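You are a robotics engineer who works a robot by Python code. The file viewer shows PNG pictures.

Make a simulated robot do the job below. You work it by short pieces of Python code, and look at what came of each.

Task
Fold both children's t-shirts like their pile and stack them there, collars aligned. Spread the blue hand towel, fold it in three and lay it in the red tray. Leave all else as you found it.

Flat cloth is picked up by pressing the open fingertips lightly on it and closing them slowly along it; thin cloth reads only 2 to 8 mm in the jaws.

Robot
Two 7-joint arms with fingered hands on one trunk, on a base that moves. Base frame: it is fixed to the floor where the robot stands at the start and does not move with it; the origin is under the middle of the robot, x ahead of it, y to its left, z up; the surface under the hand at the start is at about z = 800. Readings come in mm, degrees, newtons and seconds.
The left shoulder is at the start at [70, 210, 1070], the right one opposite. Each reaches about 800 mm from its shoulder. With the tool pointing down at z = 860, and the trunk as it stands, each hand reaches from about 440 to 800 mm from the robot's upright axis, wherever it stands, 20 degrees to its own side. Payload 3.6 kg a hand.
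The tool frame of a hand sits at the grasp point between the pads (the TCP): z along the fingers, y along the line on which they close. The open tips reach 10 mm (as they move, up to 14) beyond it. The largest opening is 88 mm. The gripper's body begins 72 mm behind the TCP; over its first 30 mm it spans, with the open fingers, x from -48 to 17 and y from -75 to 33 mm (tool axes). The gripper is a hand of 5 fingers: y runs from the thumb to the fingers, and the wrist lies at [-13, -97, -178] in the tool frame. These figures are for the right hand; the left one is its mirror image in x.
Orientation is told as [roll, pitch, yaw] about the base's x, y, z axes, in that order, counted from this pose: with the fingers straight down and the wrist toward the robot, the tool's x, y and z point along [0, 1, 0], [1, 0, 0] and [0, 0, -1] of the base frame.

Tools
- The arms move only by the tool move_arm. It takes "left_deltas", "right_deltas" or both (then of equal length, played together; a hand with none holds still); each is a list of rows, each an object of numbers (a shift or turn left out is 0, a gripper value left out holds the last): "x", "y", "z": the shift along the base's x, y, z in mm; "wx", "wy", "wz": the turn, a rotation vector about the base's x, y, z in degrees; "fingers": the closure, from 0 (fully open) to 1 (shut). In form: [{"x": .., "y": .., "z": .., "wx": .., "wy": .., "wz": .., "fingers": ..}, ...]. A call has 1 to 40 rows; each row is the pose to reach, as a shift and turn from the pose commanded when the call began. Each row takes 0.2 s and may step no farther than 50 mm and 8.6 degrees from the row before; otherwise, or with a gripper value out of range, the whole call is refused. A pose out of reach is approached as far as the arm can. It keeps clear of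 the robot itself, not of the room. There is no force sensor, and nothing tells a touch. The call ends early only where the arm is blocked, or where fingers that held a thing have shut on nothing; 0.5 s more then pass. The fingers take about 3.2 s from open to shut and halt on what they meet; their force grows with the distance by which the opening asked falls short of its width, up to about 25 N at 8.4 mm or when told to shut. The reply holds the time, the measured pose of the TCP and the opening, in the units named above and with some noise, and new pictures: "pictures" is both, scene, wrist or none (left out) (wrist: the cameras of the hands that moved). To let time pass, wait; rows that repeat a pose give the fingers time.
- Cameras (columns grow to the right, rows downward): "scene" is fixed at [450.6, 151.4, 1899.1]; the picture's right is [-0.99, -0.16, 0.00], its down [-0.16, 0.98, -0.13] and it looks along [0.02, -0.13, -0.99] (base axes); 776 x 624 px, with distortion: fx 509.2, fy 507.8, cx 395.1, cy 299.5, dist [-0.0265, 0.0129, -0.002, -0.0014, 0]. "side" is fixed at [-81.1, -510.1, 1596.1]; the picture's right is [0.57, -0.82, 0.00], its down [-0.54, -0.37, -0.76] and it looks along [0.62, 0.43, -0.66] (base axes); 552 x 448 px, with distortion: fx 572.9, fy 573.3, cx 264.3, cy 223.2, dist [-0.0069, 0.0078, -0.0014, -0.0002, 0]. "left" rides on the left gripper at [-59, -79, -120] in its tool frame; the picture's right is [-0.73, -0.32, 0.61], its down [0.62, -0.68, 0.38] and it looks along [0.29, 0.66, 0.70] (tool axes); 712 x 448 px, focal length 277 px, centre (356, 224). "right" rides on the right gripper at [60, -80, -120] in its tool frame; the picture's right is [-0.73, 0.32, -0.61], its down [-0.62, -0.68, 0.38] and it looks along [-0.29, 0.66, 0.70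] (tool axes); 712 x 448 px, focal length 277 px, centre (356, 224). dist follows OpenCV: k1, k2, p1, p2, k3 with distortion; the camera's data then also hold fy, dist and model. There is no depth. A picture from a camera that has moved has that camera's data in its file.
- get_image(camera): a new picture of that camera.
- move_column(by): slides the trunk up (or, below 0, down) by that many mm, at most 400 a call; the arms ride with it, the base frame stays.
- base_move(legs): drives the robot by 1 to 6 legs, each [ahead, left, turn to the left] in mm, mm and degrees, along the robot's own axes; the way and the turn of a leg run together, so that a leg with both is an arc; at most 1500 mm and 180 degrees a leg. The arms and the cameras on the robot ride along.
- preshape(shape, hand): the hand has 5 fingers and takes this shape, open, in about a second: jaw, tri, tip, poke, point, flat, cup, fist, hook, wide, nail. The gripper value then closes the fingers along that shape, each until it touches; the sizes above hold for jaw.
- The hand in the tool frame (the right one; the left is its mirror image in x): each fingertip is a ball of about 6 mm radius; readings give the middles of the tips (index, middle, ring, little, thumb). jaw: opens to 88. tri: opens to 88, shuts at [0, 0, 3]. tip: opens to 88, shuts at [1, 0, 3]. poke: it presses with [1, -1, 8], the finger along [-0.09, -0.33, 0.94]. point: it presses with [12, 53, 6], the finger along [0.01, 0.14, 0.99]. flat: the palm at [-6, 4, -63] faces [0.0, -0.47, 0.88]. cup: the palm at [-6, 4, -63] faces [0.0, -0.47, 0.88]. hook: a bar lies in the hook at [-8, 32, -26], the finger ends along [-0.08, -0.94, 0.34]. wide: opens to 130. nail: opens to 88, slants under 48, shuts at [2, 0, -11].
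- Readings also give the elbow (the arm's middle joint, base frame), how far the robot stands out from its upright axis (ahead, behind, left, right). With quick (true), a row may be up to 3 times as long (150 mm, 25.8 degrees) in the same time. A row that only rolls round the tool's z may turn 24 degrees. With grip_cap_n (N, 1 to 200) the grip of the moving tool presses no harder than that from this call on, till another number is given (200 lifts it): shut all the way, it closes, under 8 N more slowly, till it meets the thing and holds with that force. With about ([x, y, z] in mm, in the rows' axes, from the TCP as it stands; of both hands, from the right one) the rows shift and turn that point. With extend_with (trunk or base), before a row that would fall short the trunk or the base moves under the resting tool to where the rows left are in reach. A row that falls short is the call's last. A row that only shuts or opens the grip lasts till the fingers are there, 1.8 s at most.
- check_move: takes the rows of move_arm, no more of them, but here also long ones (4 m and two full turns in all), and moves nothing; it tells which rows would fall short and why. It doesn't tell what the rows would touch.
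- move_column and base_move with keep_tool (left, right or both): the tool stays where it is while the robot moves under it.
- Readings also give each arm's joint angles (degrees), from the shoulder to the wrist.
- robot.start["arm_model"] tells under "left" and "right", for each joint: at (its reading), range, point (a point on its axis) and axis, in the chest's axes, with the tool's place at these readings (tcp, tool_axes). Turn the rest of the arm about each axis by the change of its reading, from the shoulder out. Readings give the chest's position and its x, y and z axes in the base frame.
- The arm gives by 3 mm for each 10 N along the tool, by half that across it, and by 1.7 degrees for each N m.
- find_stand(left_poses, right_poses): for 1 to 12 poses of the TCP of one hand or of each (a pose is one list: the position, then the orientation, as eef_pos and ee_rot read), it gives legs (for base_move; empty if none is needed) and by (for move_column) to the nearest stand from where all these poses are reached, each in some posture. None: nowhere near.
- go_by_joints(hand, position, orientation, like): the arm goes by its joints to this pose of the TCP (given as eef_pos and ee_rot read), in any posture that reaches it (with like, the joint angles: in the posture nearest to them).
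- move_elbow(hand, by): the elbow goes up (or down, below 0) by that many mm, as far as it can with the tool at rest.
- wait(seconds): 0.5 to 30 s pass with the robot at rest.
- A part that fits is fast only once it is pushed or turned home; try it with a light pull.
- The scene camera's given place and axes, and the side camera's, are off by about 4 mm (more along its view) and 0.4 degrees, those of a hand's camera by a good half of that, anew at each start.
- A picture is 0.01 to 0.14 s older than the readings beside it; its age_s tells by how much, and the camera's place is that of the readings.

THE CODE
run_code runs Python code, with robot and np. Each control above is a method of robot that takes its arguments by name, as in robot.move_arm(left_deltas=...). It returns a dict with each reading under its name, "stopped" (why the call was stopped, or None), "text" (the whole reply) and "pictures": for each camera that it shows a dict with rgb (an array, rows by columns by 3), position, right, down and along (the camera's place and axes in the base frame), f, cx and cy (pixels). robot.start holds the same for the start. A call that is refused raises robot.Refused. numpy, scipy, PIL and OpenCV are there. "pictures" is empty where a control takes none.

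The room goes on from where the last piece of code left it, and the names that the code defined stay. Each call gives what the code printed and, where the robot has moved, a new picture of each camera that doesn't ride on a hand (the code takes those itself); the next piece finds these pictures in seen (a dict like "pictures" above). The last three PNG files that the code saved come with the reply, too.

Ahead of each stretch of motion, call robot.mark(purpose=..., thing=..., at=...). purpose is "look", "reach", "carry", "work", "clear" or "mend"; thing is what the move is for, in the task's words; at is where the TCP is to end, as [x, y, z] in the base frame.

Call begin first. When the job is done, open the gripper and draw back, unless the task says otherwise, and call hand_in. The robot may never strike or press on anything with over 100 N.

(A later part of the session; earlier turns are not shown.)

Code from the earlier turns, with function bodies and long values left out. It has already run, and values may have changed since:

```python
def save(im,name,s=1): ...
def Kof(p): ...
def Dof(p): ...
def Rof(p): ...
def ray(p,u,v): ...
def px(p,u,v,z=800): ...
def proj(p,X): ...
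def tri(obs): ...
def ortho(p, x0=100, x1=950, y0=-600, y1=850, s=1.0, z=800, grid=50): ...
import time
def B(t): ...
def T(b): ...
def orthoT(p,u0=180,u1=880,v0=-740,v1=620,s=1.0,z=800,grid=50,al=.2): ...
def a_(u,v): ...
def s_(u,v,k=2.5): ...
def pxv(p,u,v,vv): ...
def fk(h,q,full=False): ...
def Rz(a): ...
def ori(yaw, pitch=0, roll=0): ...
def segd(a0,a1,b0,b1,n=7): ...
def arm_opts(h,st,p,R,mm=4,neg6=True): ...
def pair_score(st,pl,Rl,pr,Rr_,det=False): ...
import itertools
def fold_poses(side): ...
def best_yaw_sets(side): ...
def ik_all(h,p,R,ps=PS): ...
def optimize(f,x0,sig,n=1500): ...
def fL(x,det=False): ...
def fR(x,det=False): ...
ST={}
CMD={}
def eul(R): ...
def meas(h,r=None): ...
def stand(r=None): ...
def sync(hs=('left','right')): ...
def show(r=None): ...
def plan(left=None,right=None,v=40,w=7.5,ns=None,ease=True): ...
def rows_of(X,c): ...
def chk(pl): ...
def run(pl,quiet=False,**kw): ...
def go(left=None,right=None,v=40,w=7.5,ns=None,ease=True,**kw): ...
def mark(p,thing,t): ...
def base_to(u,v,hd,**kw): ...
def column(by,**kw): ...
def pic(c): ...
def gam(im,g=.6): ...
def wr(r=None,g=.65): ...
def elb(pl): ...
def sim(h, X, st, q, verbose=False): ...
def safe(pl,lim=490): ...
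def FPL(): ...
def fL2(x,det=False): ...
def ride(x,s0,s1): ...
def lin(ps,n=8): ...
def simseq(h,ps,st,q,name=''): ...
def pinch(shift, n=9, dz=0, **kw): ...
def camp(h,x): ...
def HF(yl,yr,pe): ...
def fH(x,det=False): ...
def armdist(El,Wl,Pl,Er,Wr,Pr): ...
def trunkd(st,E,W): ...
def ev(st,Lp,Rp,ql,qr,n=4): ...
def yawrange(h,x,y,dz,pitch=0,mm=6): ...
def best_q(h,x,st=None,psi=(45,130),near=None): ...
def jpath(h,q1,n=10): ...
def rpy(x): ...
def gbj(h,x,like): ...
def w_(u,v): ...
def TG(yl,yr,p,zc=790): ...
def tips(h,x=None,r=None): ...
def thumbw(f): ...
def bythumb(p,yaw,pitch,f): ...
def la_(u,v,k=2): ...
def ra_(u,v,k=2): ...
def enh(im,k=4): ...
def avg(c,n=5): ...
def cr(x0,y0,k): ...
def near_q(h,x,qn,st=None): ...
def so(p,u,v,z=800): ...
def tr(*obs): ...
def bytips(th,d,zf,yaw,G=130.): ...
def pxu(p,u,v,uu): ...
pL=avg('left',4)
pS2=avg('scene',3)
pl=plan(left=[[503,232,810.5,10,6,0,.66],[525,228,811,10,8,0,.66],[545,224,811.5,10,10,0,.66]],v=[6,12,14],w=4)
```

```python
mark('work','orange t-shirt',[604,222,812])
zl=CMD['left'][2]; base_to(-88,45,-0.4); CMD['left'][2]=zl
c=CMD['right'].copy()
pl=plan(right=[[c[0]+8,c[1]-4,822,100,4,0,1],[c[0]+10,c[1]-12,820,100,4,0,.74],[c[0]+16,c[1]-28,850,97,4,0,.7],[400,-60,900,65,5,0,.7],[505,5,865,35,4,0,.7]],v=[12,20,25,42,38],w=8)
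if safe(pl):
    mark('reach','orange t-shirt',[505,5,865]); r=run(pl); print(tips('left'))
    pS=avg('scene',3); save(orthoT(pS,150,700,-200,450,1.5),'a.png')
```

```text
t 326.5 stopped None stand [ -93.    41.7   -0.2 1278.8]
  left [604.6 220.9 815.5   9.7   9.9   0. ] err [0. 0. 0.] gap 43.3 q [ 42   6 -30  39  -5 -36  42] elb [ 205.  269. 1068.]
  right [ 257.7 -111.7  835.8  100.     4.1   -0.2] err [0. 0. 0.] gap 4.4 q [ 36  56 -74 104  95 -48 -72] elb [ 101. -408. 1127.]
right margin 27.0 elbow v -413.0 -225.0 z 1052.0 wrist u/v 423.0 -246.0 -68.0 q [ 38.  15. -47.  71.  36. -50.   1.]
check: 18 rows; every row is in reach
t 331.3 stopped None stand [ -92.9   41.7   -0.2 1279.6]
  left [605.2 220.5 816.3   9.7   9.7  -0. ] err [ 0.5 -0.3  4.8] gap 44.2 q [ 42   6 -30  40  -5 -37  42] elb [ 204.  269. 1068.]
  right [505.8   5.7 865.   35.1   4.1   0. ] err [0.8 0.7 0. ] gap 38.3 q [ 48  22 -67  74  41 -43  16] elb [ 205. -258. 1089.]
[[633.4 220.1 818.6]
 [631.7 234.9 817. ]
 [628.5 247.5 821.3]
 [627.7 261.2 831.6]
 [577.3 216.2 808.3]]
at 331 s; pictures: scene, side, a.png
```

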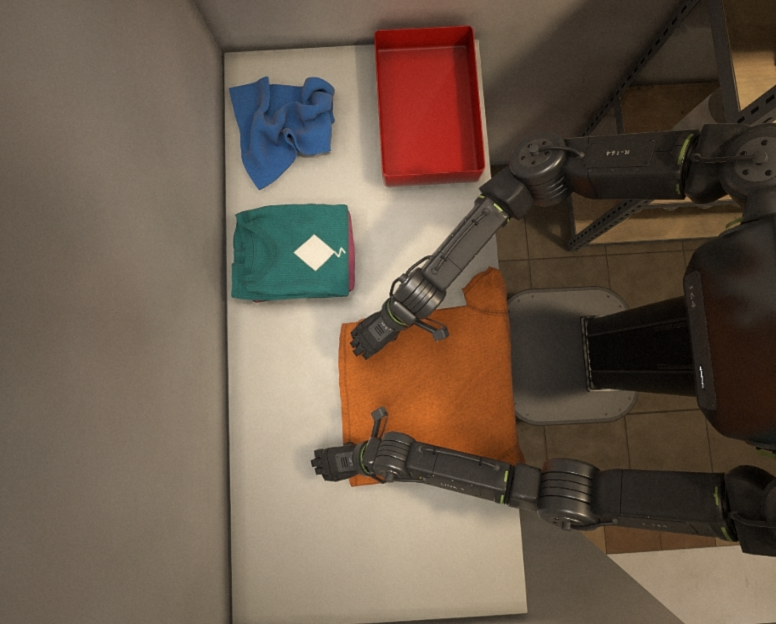

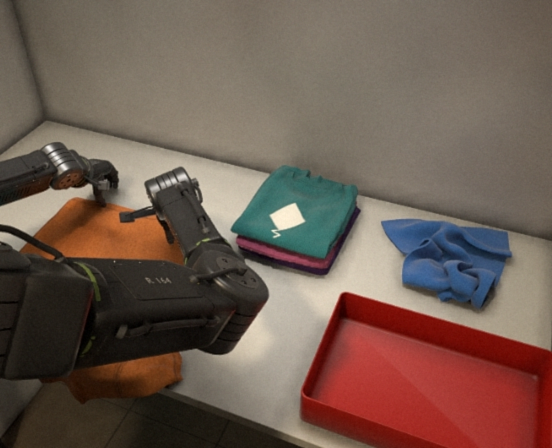

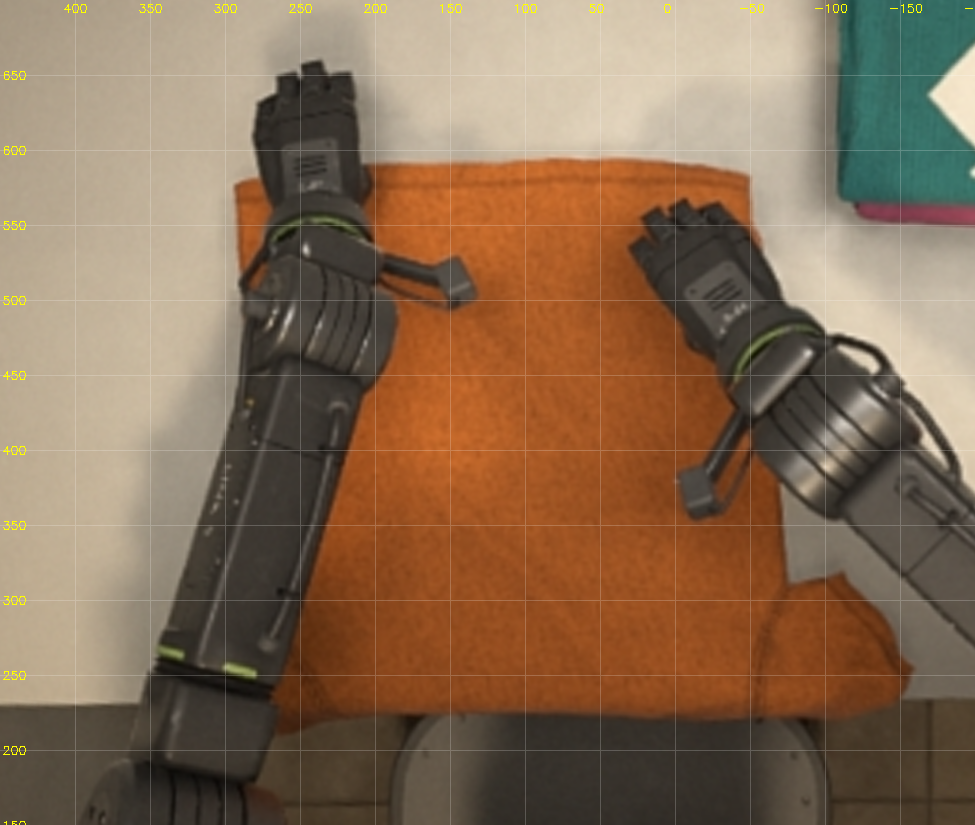

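```python
pl=plan(right=[[535,8,830,35,3,0,.7],[540,8,809.5,35,2,0,.7]],v=[25,10])
if safe(pl):
    mark('work','orange t-shirt',[685,8,810]); r=run(pl)
    zl,zr=CMD['left'][2],CMD['right'][2]
    base_to(45,45,0); CMD['left'][2]=zl; CMD['right'][2]=zr
    pS=avg('scene',3); save(orthoT(pS,150,850,-200,450,1.5),'a.png')
```

```text
right margin 18.0 elbow v -237.0 -181.0 z 1089.0 wrist u/v 463.0 -66.0 -61.0 q [ 51.   7. -67.  40.  57. -32.  -7.]
check: 5 rows; every row is in reach
t 332.9 stopped None stand [ -92.9   41.7   -0.2 1279.6]
  left [604.8 221.2 815.8   9.7   9.8   0. ] err [0.2 0.4 4.3] gap 43.8 q [ 42   6 -30  40  -5 -36  42] elb [ 205.  269. 1068.]
  right [541.6   9.1 811.8  35.3   1.6  -0. ] err [1.6 1.1 2.3] gap 39.6 q [ 51   9 -68  45  54 -34  -3] elb [ 225. -191. 1094.]
t 335.6 stopped None stand [  51.    42.4   -0.2 1279.6]
  left [741.5 225.5 815.    9.8   9.8   0. ] err [0. 0. 0.] gap 43.6 q [ 42   6 -30  40  -5 -36  42] elb [ 341.  273. 1068.]
  right [678.7  12.8 811.7  35.3   1.7   0. ] err [0. 0. 0.] gap 38.3 q [ 51   9 -68  45  54 -34  -2] elb [ 361. -189. 1093.]
at 336 s; pictures: scene, side, a.png
```

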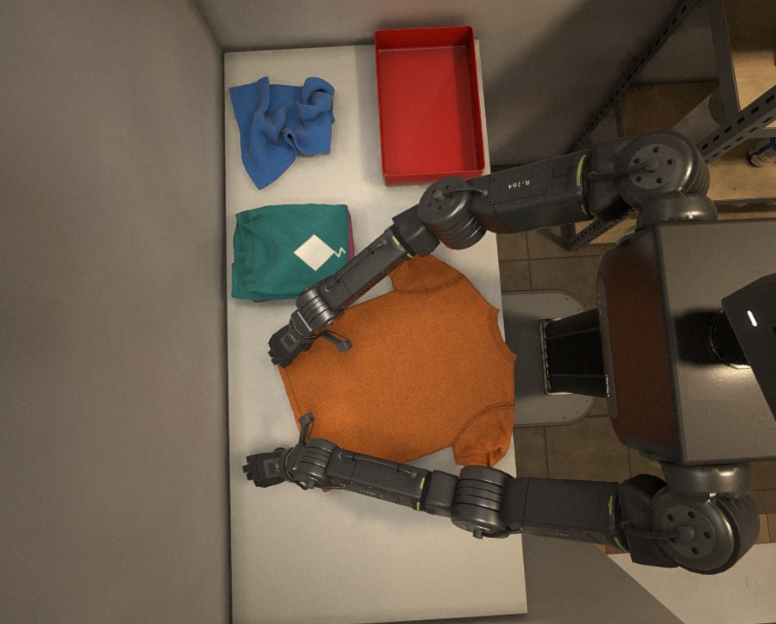

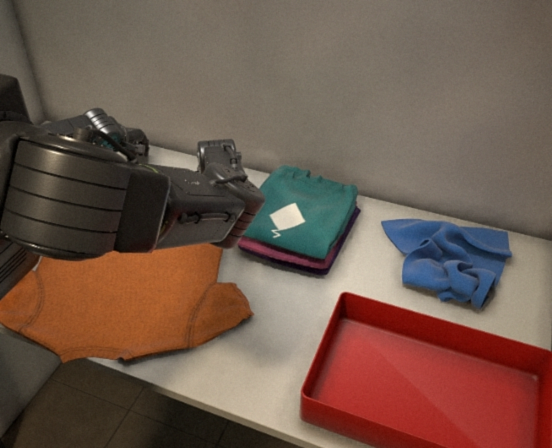

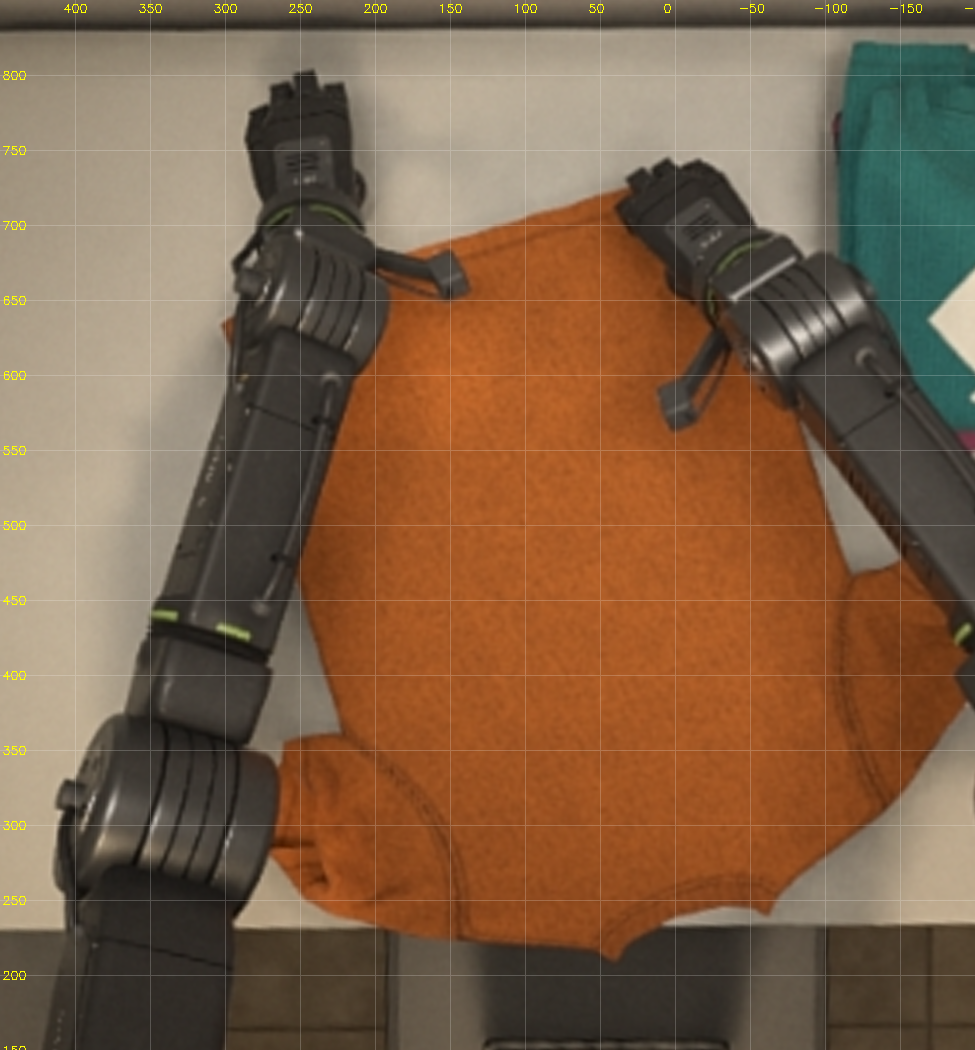

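```python
pl=plan(left=[[725,228,835,12,7,0,.68],[640,236,840,24,3,0,.7],[610,236,822,27,2,0,.7],[608,236,809,27,2,0,.7]],v=[20,35,25,10])
if safe(pl):
    mark('mend','orange t-shirt',[608,236,809]); r=run(pl); print(tips('left'))
    pl=plan(left=[[655,233,809,18,2,0,.7],[702,223,809,9.5,2,0,.7]],right=[[688,1,809.5,26.5,2,0,.7],[699,-10,809.5,17.6,2,0,.7]],v=18)
    if safe(pl):
        mark('work','orange t-shirt',[702,223,809]); r=run(pl)
        pS=avg('scene',3); save(orthoT(pS,150,850,-200,450,1.5),'a.png')
```

```text
left margin 10.0 elbow v 277.0 325.0 z 1007.0 wrist u/v 615.0 201.0 217.0 q [ 20.  16. -32.  81.  -9. -69.  60.]
check: 8 rows; every row is in reach
t 337.6 stopped None stand [  51.1   42.4   -0.2 1279.6]
  left [607.8 236.  812.9  27.1   2.    0. ] err [-0.2  0.   3.9] gap 39.4 q [ 18  12 -25  82 -13 -69  55] elb [234. 306. 999.]
  right [679.1  12.6 812.3  35.4   1.6   0. ] err [ 0.5 -0.2  2.8] gap 39.4 q [ 51   9 -68  45  54 -34  -3] elb [ 361. -189. 1094.]
[[632.9 243.2 810.6]
 [625.7 255.2 809.6]
 [620.7 268.6 813.4]
 [615.2 279.7 823.2]
 [584.  223.8 808.8]]
left margin 15.0 elbow v 281.0 306.0 z 1003.0 wrist u/v 598.0 203.0 219.0 q [ 36.   8. -25.  51.   0. -48.  33.]
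right margin 18.0 elbow v -185.0 -177.0 z 1092.0 wrist u/v 605.0 -57.0 -53.0 q [ 51.   7. -67.  41.  36. -34.  25.]
check: 7 rows; every row is in reach
t 339.5 stopped None stand [  51.    42.4   -0.2 1279.5]
  left [701.9 223.  813.    9.7   2.2   0. ] err [-0.1  0.   4. ] gap 38.7 q [ 36  10 -30  54   2 -50  36] elb [ 318.  291. 1048.]
  right [698.5  -9.3 812.3  17.5   1.9   0.1] err [-0.5  0.7  2.8] gap 38.9 q [ 50   8 -65  44  33 -36  26] elb [ 361. -183. 1091.]
at 340 s; pictures: scene, side, a.png
```

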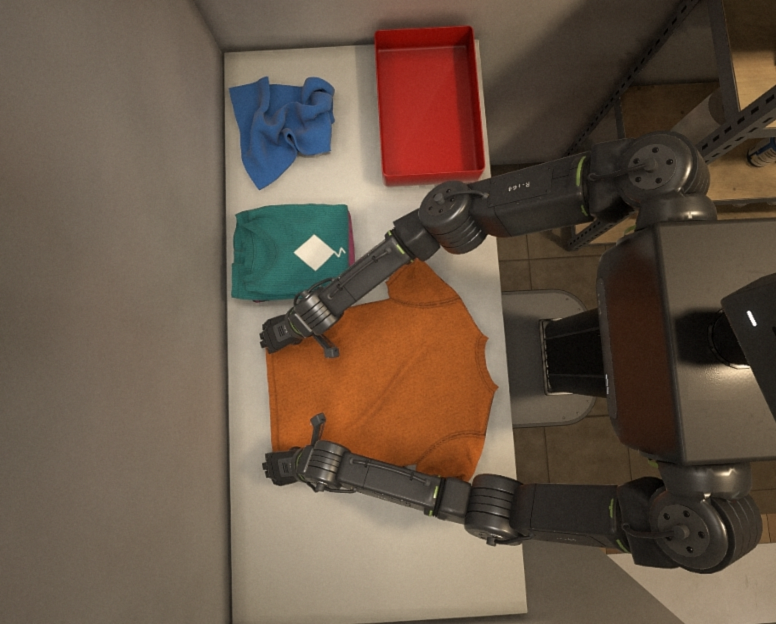

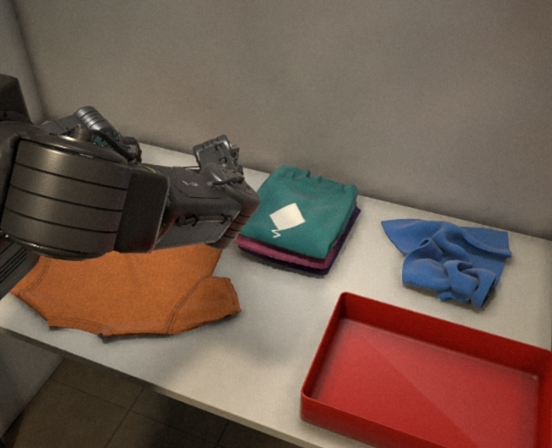

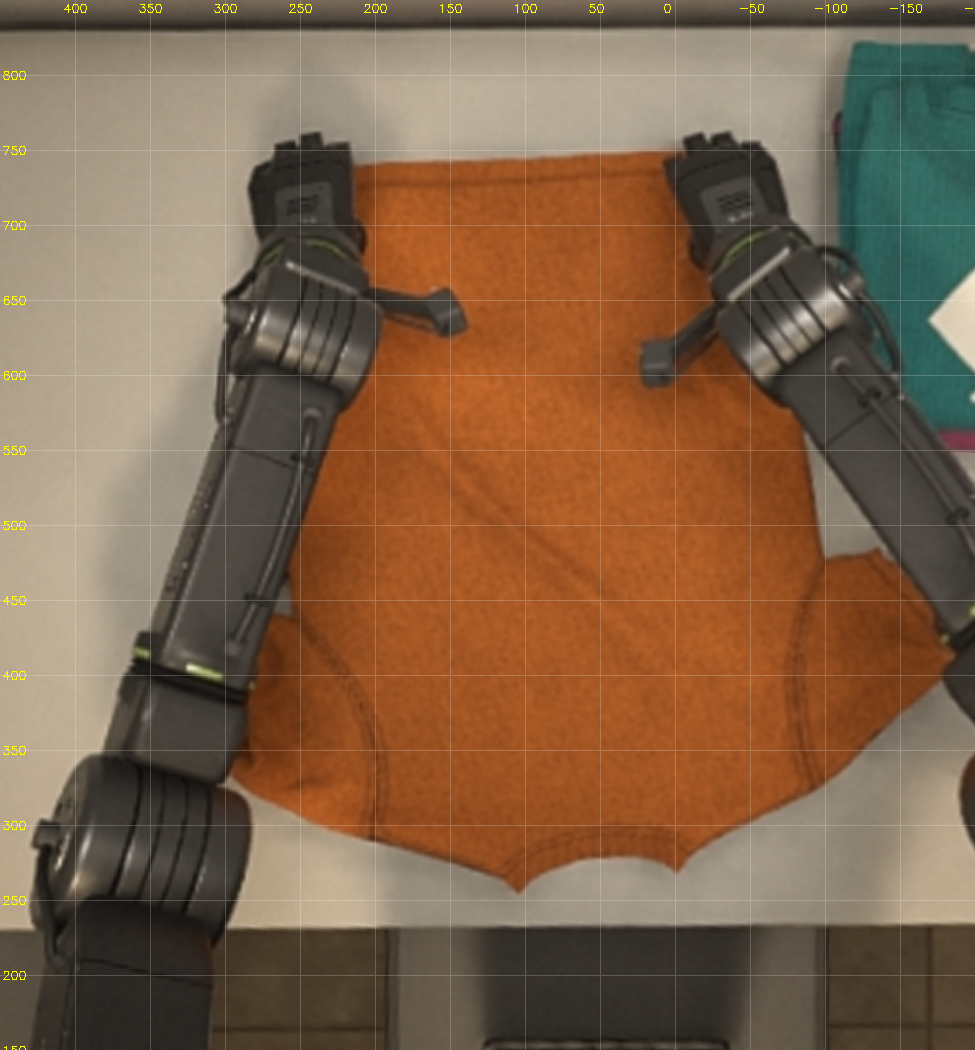

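```python
def SF(a,b,o=(458,79),ang=5.5):  # shirt frame: a toward the hem from the armpit line, b to the left
    return np.array(o)+Rz(ang)[:2,:2]@[a,b]
def foldpath(a,b0,b1,yaw,h,z0=809,z1=822,ang=5.5):
    P=[]
    for t,zz in [(0,0),(.12,.55),(.5,1),(.85,.62),(1,0)]:
        p=SF(a,b0+(b1-b0)*t); P.append([p[0],p[1],z0+(z1-z0)*t+h*zz,yaw+ang,2,0])
    return P
ql=ST['r']['left_joint angles']; qr=ST['r']['right_joint angles']; s0=stand()
res=[]
for u0,v0,hd,zc in itertools.product([0,25,51],[42,70,95],[-14,-7,0],[1255,1280]):
    st=np.array([u0,v0,hd,zc],float)
    for yl,yr in [(-88,90),(-75,85)]:
        Lf=foldpath(270,-150,-30,yl,55); Rf=foldpath(-50,-240,30,yr,110)
        la=ride(np.r_[CMD['left'][:2],900,CMD['left'][3:6]],s0,st); ra=ride(np.r_[CMD['right'][:2],900,CMD['right'][3:6]],s0,st)
        up=lambda p:[p[0],p[1],900]+list(p[3:])
        e=ev(st,[la,up(Lf[0])]+Lf,[ra,up(Rf[0])]+Rf,ql,qr,n=3)
        if e: res.append((round(e[0],1),st,yl,yr,e[1],e[2].round(),e[3].round()))
for r_ in sorted(res,key=lambda a:-a[0])[:8]: print(r_)
print([r_ for r_ in res if tuple(r_[1])==(51,42,0,1280)])
```

```text
[]
at 340 s; pictures: none, as the robot has not moved
```

```python
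def key(a,b0,b1,yaw,h):
    return [(np.r_[SF(a,b0+(b1-b0)*t),z],ori(yaw+5.5,2)) for t,z in [(0,809),(.5,812+h),(1,820)]]
def search(Lk,Rk,stands,yls,yrs):
    res=[]
    for st in stands:
        for yl in yls:
            L=key(*Lk[:3],yl,Lk[3])
            if any(arm_opts('left',st,*p) is None for p in L): continue
            for yr in yrs:
                R=key(*Rk[:3],yr,Rk[3])
                sc=[]
                for l,r_ in zip(L,R):
                    sc.append(pair_score(st,*l,*r_))
                    if sc[-1]<0: break
                res.append((round(min(sc),1),st,yl,yr))
    return sorted(res,key=lambda a:-a[0])
umax=lambda hd: 55-abs(hd)*1.0
t0=time.time()
stands=[(umax(hd),v0,hd,zc) for v0 in (0,45,90) for hd in (-30,-20,-10,0) for zc in (1170,1215,1260)]
res=search((262,-152,-36,55),(-50,-240,30,110),stands,[-60,-45],[70,90,105])
for r_ in res[:8]: print('R',r_)
stands=[(umax(hd),v0,hd,zc) for v0 in (60,100,140) for hd in (0,10,20,30) for zc in (1170,1215,1260)]
res2=search((-50,235,-25,110),(262,152,36,55),stands,[-100,-80,-60,55,70],[45,60])
for r_ in res2[:8]: print('L',r_)
print(time.time()-t0)
```

```text
R (np.float64(25.6), (35.0, 45, -20, 1170), -45, 70)
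R (np.float64(25.5), (35.0, 45, -20, 1170), -45, 90)
R (np.float64(23.8), (25.0, 90, -30, 1170), -60, 70)
R (np.float64(23.8), (25.0, 90, -30, 1170), -45, 70)
R (np.float64(23.0), (25.0, 90, -30, 1215), -45, 70)
R (np.float64(21.4), (45.0, 0, -10, 1170), -45, 70)
R (np.float64(21.4), (45.0, 0, -10, 1170), -45, 90)
R (np.float64(21.4), (45.0, 0, -10, 1170), -45, 105)
L (np.float64(11.5), (25.0, 100, 30, 1260), -60, 45)
L (np.float64(11.4), (25.0, 60, 30, 1215), -60, 45)
L (np.float64(11.4), (25.0, 60, 30, 1215), -60, 60)
L (np.float64(11.2), (25.0, 140, 30, 1260), -60, 45)
L (np.float64(11.2), (25.0, 140, 30, 1260), -60, 60)
L (np.float64(10.0), (25.0, 100, 30, 1260), -60, 60)
L (np.float64(9.9), (25.0, 100, 30, 1215), -60, 45)
L (np.float64(9.9), (25.0, 100, 30, 1215), -60, 60)
3.3441970348358154
at 340 s; pictures: none, as the robot has not moved
```

```python
s0=stand()
for st in [np.array([42,30,-13,1200.]),np.array([40,42,-15,1190.]),np.array([45,10,-10,1200.])]:
    Lf=foldpath(262,-152,-36,-45,55); Rf=foldpath(-50,-240,30,92,110)
    lp=[Lf[0][0]-15,Lf[0][1]+25,900]+Lf[0][3:]; rp=[Rf[0][0],Rf[0][1]-10,890]+Rf[0][3:]
    la=ride(lp,st,s0); ra=ride(rp,st,s0); print(st,la.round(),ra.round())
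    e=ev(s0,[CMD['left'],CMD['left']+[-10,0,60,0,0,0,0],la],[CMD['right'],CMD['right']+[-20,0,70,0,0,0,0],ra],ql,qr); print('  pre',e and e[:2])
    if e: e=ev(st,[lp]+Lf,[rp]+Rf,e[2],e[3]); print('  fold',e)
```

```text
[  42.   30.  -13. 1200.] [722. 141. 980. -27.   2.   0.] [476. -71. 970. 110.   2.   0.]
  pre (np.float64(6.852413330839951), {'ml': 14, 'mr': 6, 'wall': 185, 'arm': 166, 'trunk': 119, 'low': 154})
  fold (np.float64(6.852413330839951), {'ml': 14, 'mr': 6, 'wall': 209, 'arm': 92, 'trunk': 153, 'low': 100}, array([ 39.91435482,  17.41584278, -23.13865966,  62.49801877,  38.82674716, -58.65074021, -17.77887548]), array([ 59.05241054,   7.96029252, -92.06797234,  89.74569041,  80.64560639, -50.25992395, -35.28869231]))
[  40.   42.  -15. 1190.] [723. 154. 990. -25.   2.   0.] [485. -67. 980. 112.   2.   0.]
  pre (np.float64(0.4165561185522506), {'ml': 12, 'mr': 0, 'wall': 185, 'arm': 166, 'trunk': 119, 'low': 154})
  fold (np.float64(0.4165561185522506), {'ml': 12, 'mr': 0, 'wall': 228, 'arm': 93, 'trunk': 155, 'low': 89}, array([ 39.1806246 ,  18.65145595, -21.94201978,  65.37400713,  37.7288148 , -60.45144921, -15.39371523]), array([ 55.75889721,   7.60279666, -86.44934453,  90.07642908,  78.83672539, -56.20814382, -37.95310073]))
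[  45.   10.  -10. 1200.] [720. 125. 980. -30.   2.   0.] [463. -74. 970. 107.   2.   0.]
  pre (np.float64(8.884445617116441), {'ml': 14, 'mr': 8, 'wall': 186, 'arm': 166, 'trunk': 119, 'low': 154})
  fold (np.float64(8.884445617116441), {'ml': 14, 'mr': 8, 'wall': 190, 'arm': 86, 'trunk': 152, 'low': 104}, array([ 41.38614212,  16.1829735 , -24.4388632 ,  60.38611497,  40.47817629, -58.35428318, -20.51319817]), array([ 58.95551888,   8.28866823, -92.29343073,  90.69425223,  77.91041685, -49.11331034, -30.75191481]))
at 340 s; pictures: none, as the robot has not moved
```

```python
S2=np.array([43,20,-12,1200.]); s0=stand()
lp=[715,-10,900,-40,3,0,.68]; rp=[432,-172,895,92,8,0,.68]
la=ride(lp,S2,s0); ra=ride(rp,S2,s0)
pl=plan(left=[CMD['left']+[-3,0,45,-3,0,0,0],la],right=[CMD['right']+[-12,0,60,5,2,0,0],ra],v=[25,40],w=8)
if safe(pl):
    mark('reach','orange t-shirt',lp); run(pl,quiet=True); base_to(*S2[:3]); column(S2[3]-stand()[3])
    pS=avg('scene',4); save(orthoT(pS,200,850,-250,420,1.7),'a.png'); wr()
```

```text
left margin 14.0 elbow v 293.0 320.0 z 1048.0 wrist u/v 628.0 212.0 229.0 q [ 47.  13. -29.  69.  35. -67.  -6.]
right margin 8.0 elbow v -369.0 -187.0 z 1095.0 wrist u/v 603.0 -180.0 -54.0 q [ 43.  45. -54. 103.  99. -73. -63.]
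check: 20 rows; every row is in reach
t 346.5 stopped None stand [  38.8   18.5  -12.1 1280.3]
  left [714.2 -12.  983.2 -39.8   2.9   0.2] err [0. 0. 0.] gap 39.8 q [ 48  14 -32  70  36 -67  -4] elb [ 397.  223. 1096.]
  right [ 431.2 -173.6  977.3   91.7    8.2    0. ] err [0. 0. 0.] gap 40.5 q [ 51  49 -64 104 104 -66 -63] elb [ 196. -446. 1151.]
t 348.2 stopped None stand [  38.8   18.5  -12.1 1200.5]
  left [714.1 -11.3 903.3 -39.7   2.9   0.2] err [0. 0. 0.] gap 39.8 q [ 48  14 -31  70  36 -67  -4] elb [ 397.  223. 1016.]
  right [ 431.2 -173.1  897.5   91.8    8.1    0. ] err [0. 0. 0.] gap 40.5 q [ 51  49 -64 104 104 -66 -63] elb [ 196. -446. 1071.]
at 348 s; pictures: scene, side, a.png, w.png
```

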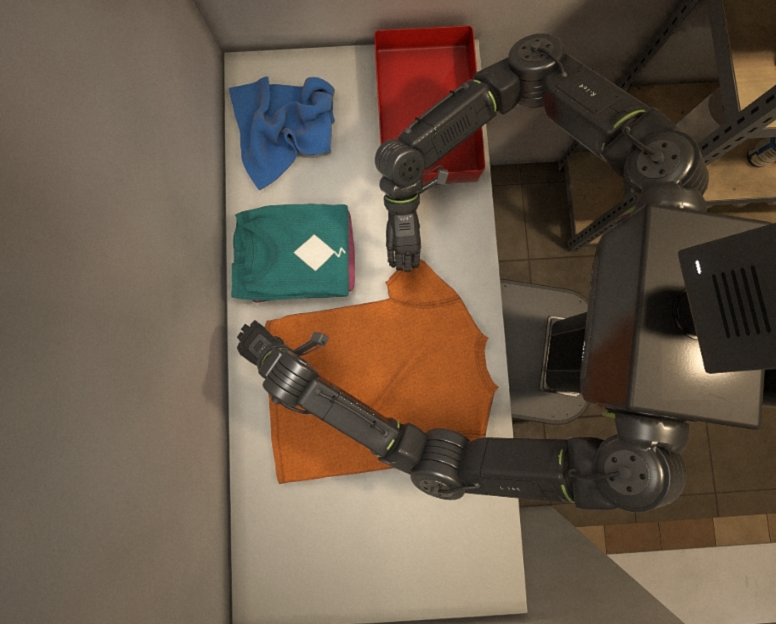

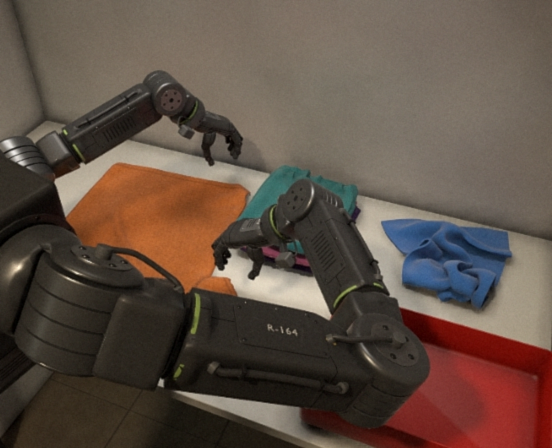

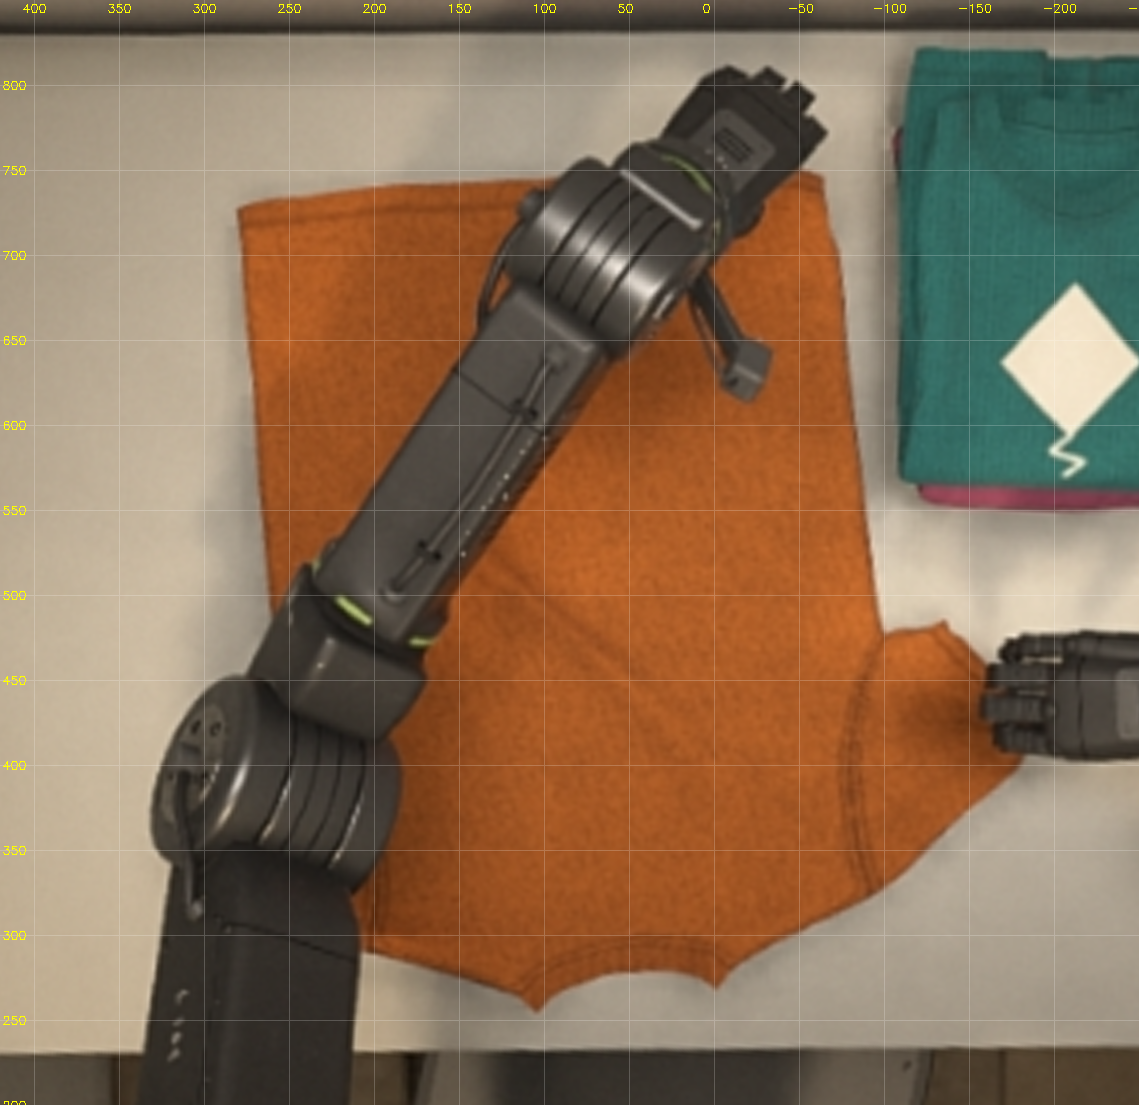

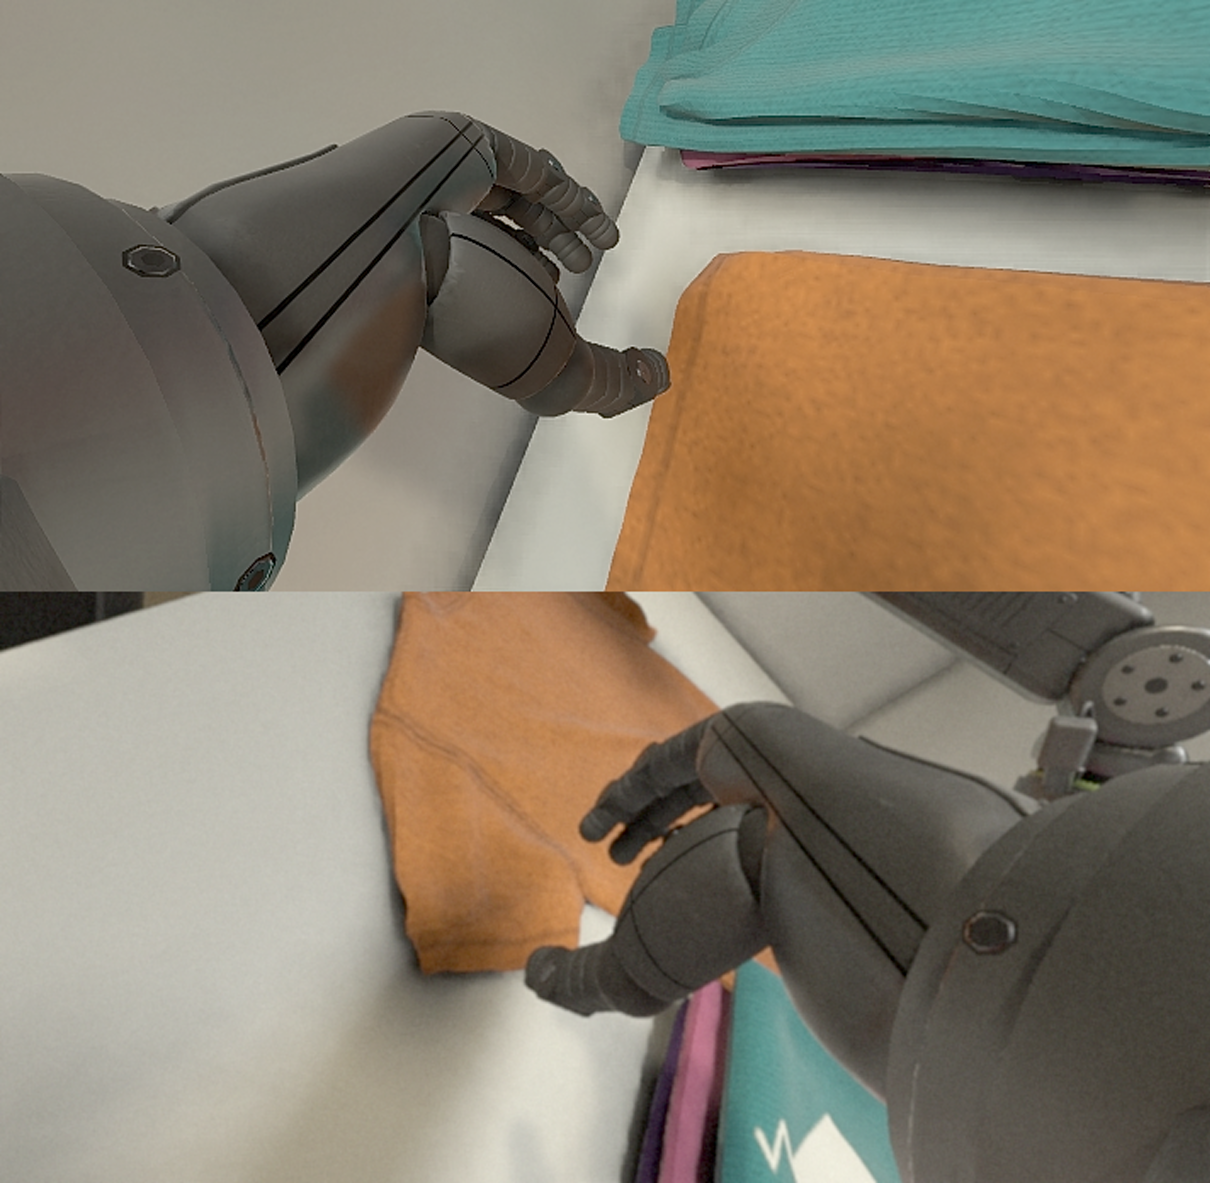

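```python
pL=avg('left',3); pR=avg('right',3)
wl=lambda a,b:(a/1.7,100+b/1.7); wrr=lambda a,b:(a/1.7,100+(b-592)/1.7)
print('hem corner',[T(px(pL,*wl(a,b),804)).round(1)[:2] for a,b in [(720,254),(800,251),(900,260),(1100,277),(680,297)]])
print('cuff',[T(px(pR,*wrr(a,b),805)).round(1)[:2] for a,b in [(420,973),(520,968),(580,945),(390,830)]])
ql=ST['r']['left_joint angles']; qr=ST['r']['right_joint angles']; st=stand()
for yl in (-55,-65,-75,-83):
  for rl in (0,):
    Lf=[CMD['left'][:6],[716,-48,850,yl,2,rl],[716,-48,809,yl,2,rl],[712,-28,809,yl,2,rl],[708,0,855,yl,2,rl],[704,45,822,yl,2,rl],[700,90,818,yl,2,rl]]
    Rf=[CMD['right'][:6],[415,-150,850,108,2,0],[415,-150,809,108,2,0],[409,-130,809,108,2,0],[397,-32,905,92,2,0],[385,64,824,78,2,0],[392,110,820,78,2,0]]
    print(yl,rl,ev(st,Lf,Rf,ql,qr))
```

```text
hem corner [array([745.8, -59.9]), array([705. , -69.2]), array([663.7, -72.7]), array([606.6, -77.8]), array([760.8, -31.8])]
cuff [array([ 416.5, -184.6]), array([ 456.5, -156.9]), array([ 483.3, -125.4]), array([ 368.9, -138.8])]
-55 0 (np.float64(6.849771861025104), {'ml': 15, 'mr': 6, 'wall': 193, 'arm': 123, 'trunk': 139, 'low': 108}, array([ 40.2113453 ,  22.82624009, -25.2192705 ,  61.09898173,  56.30604263, -61.75607572, -39.14832301]), array([ 53.67936733,   9.43993179, -91.00288361,  98.39494681,  53.89063698, -49.72254908,  -0.49955212]))
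-65 0 (np.float64(5.058699508427847), {'ml': 5, 'mr': 6, 'wall': 193, 'arm': 128, 'trunk': 139, 'low': 121}, array([ 44.05877505,  21.96482991, -25.90252991,  53.78318673,  63.25312451, -65.3281922 , -53.32007012]), array([ 53.67936733,   9.43993179, -91.00288361,  98.39494681,  53.89063698, -49.72254908,  -0.49955212]))
-75 0 None
-83 0 None
at 348 s; pictures: none, as the robot has not moved
```

```python
fl=1-30/130; fr=1-36/130
yl=-62; F=np.array([718,-64.5]); cl=np.r_[F-21*np.array([np.cos(np.radians(yl)),np.sin(np.radians(yl))]),808.5,yl,1.5,0,fl]
cr_=bythumb([433,-169.6,806],112,1.5,fr); cr_[2]=808.3; print(cl.round(1),cr_.round(1))
pl=plan(left=[cl+[0,3,32,2,0,0,0],cl],right=[cr_+[0,0,32,-2,0,0,0],cr_],v=[30,14])
if safe(pl):
    mark('reach','orange t-shirt',cr_); r=run(pl,pictures='wrist'); wr(r); print(tips('left'),tips('right'))
```

```text
[708.1 -46.  808.5 -62.    1.5   0.    0.8] [ 424.  -147.4  808.3  112.     1.5    0.     0.7]
left margin 14.0 elbow v 163.0 208.0 z 1017.0 wrist u/v 672.0 50.0 63.0 q [ 54.   4. -32.  34.  55. -54. -46.]
right margin 6.0 elbow v -435.0 -395.0 z 1036.0 wrist u/v 474.0 -282.0 -237.0 q [ 50.  35. -72.  89.  96. -74. -82.]
check: 7 rows; every row is in reach
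t 350.2 stopped None stand [  38.8   18.5  -12.1 1200.2]
  left [708.4 -46.2 811.4 -61.8   1.6  -0.1] err [ 0.3 -0.3  2.9] gap 30.6 q [ 53   5 -33  39  54 -55 -43] elb [ 408.  170. 1034.]
  right [ 424.  -146.6  810.9  111.7    1.5   -0.2] err [-0.1  0.8  2.6] gap 36.7 q [ 54  37 -78  91 100 -70 -81] elb [ 241. -404. 1052.]
[[713.2 -67.8 808.7]
 [725.8 -61.  808.3]
 [739.4 -54.8 811.5]
 [750.9 -48.7 821.8]
 [698.8 -28.  809.1]] [[ 410.8 -126.1  807.5]
 [ 423.5 -121.2  808.4]
 [ 436.8 -115.7  811.7]
 [ 447.2 -109.8  821.6]
 [ 433.1 -169.7  807.6]]
at 350 s; pictures: scene, side, w.png
```

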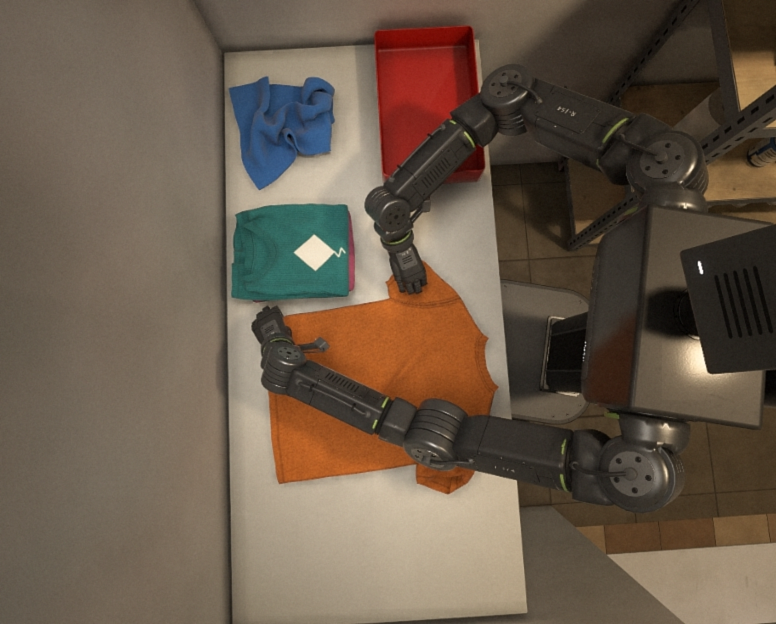

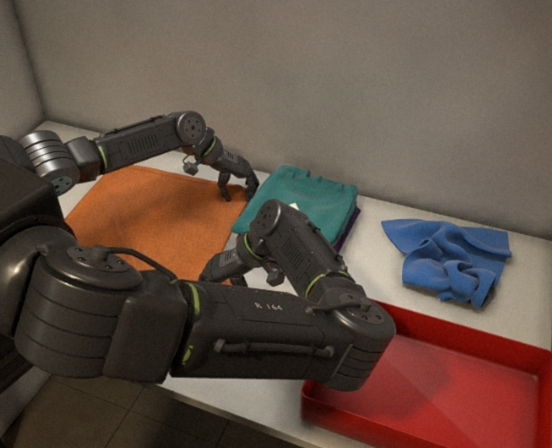

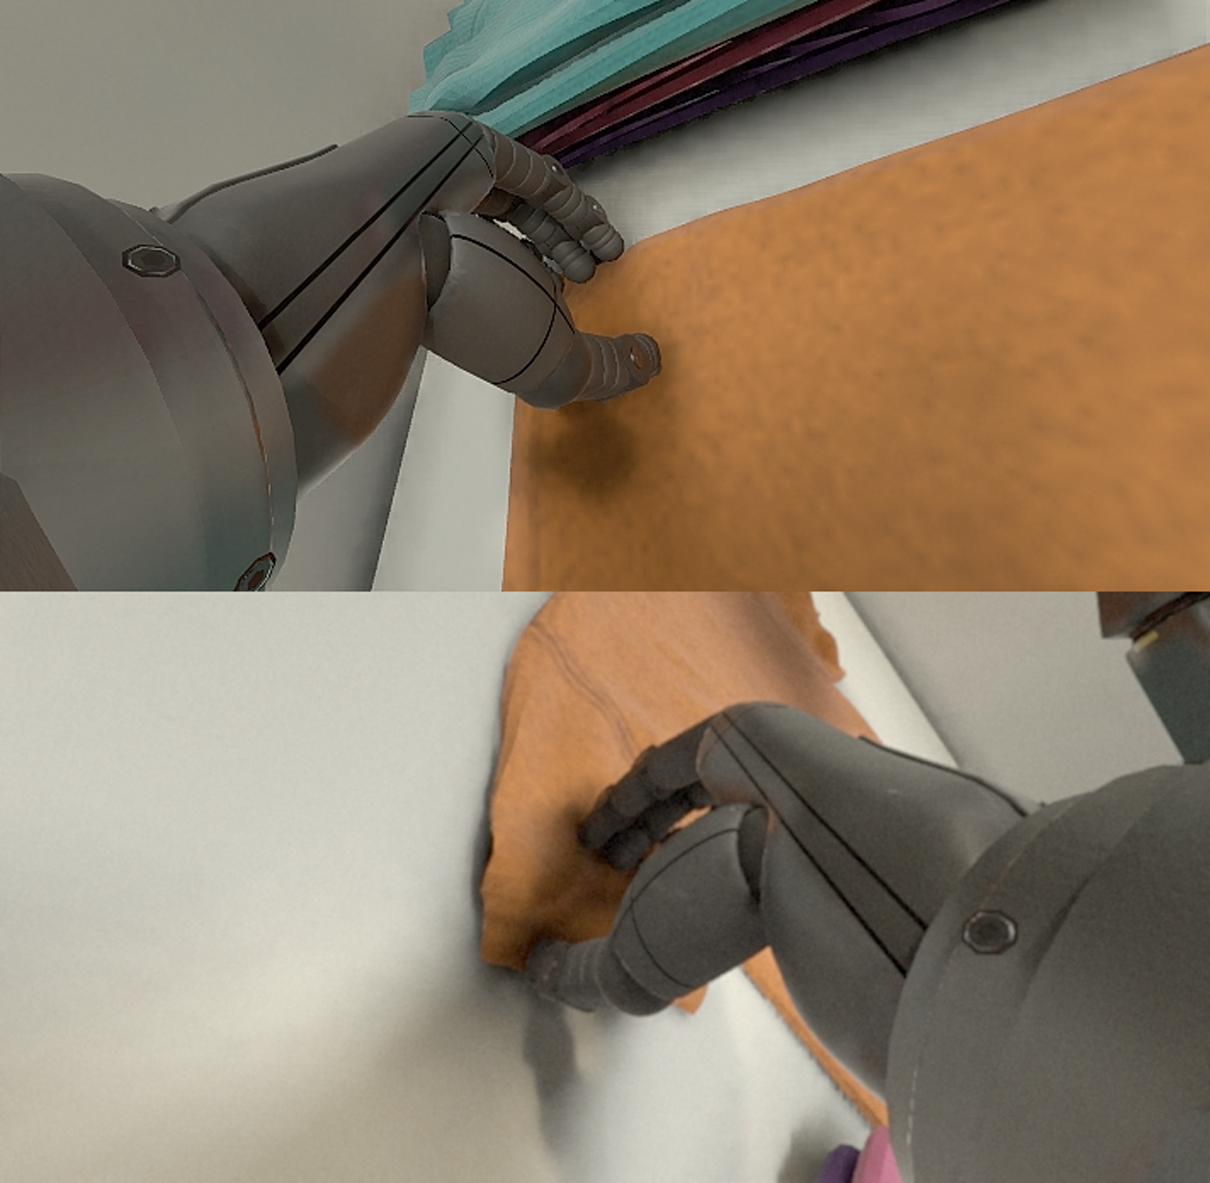

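```python
pR=avg('right',4); save(enh(pR['rgb'][240:370,260:430],6),'b.png')
print([T(px(pR,*wrr(a,b),804)).round(1)[:2] for a,b in [(483,963),(505,967),(525,970),(697,1013)]])
```

```text
[array([ 418.7, -187.3]), array([ 423.6, -182.7]), array([ 428.2, -178.3]), array([ 483.2, -132.9])]
at 350 s; pictures: b.png
```

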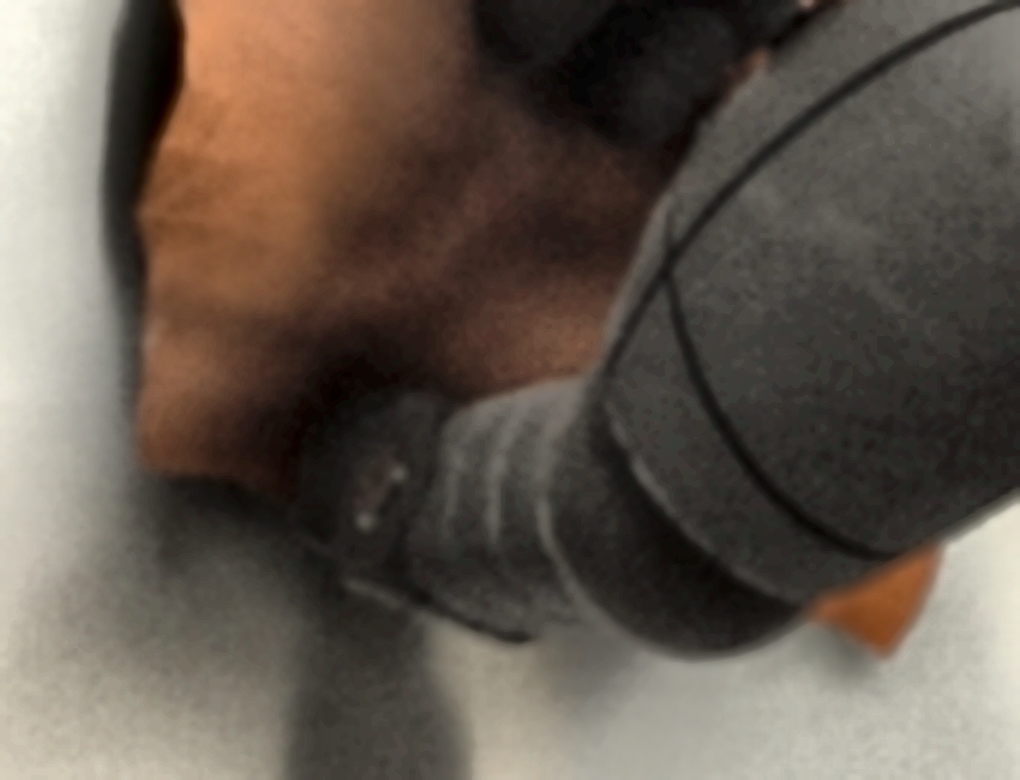

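```python
mark('work','orange t-shirt',[400,-40,900])
r=pinch(dict(left=-17,right=17),n=8,grip_cap_n=15)
L,R_=CMD['left'].copy(),CMD['right'].copy()
pl=plan(left=[[699,-28,822,-62,2,0,1],[697,-12,850,-63,2,0,1]],right=[[415,-122,835,110,2,0,1],[405,-55,895,98,3,0,1]],v=[14,28])
if safe(pl):
    r=run(pl,pictures='wrist'); wr(r); print(r['left_fingertips'],r['right_fingertips'])
```

```text
t 353.1 stopped None stand [  38.8   18.5  -12.1 1200. ]
  left [700.5 -31.9 809.9 -62.4   1.7   0. ] err [ 0.3 -1.   1.4] gap 7.7 q [ 49   8 -32  46  54 -57 -42] elb [ 400.  190. 1019.]
  right [ 417.5 -131.1  810.7  111.8    1.8   -0.1] err [-0.2  0.5  2.4] gap 6.8 q [ 54  36 -78  93  99 -69 -78] elb [ 242. -401. 1048.]
left [[-4.3, 10.4, 3.3], [9.3, 8.7, 1.9], [23.0, 4.9, -0.3], [36.0, 7.5, -9.4], [-1.9, -1.1, -0.9]]
right [[4.0, 9.0, 2.7], [-8.7, 9.4, 3.4], [-22.3, 4.1, 0.6], [-36.0, 6.5, -10.1], [0.9, -4.0, 0.7]]
left margin 16.0 elbow v 185.0 209.0 z 1016.0 wrist u/v 663.0 65.0 86.0 q [ 48.  12. -28.  56.  52. -65. -39.]
right margin 13.0 elbow v -406.0 -399.0 z 1054.0 wrist u/v 467.0 -221.0 -158.0 q [ 64.  35. -84. 109.  95. -58. -46.]
check: 7 rows; every row is in reach
t 355.3 stopped None stand [  38.8   18.5  -12.1 1200.3]
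  left [697.9 -11.4 849.2 -62.8   2.1   0.1] err [ 0.9  0.6 -0.8] gap 6.6 q [ 48  14 -32  58  54 -64 -37] elb [ 398.  219. 1015.]
  right [405.1 -54.5 895.1  98.1   3.2   0.1] err [0.1 0.5 0.1] gap 4.8 q [ 59  35 -77 110  91 -62 -44] elb [ 261. -396. 1067.]
[[-5.5, 10.2, 2.4], [10.5, 8.6, 2.7], [23.4, 3.7, 0.3], [35.1, 5.8, -9.6], [-1.9, -0.8, 0.3]] [[4.5, 9.0, 4.0], [-8.7, 9.4, 3.4], [-23.7, 2.1, -0.4], [-35.7, 4.1, -9.7], [1.0, -4.0, 1.1]]
at 355 s; pictures: scene, side, w.png
```

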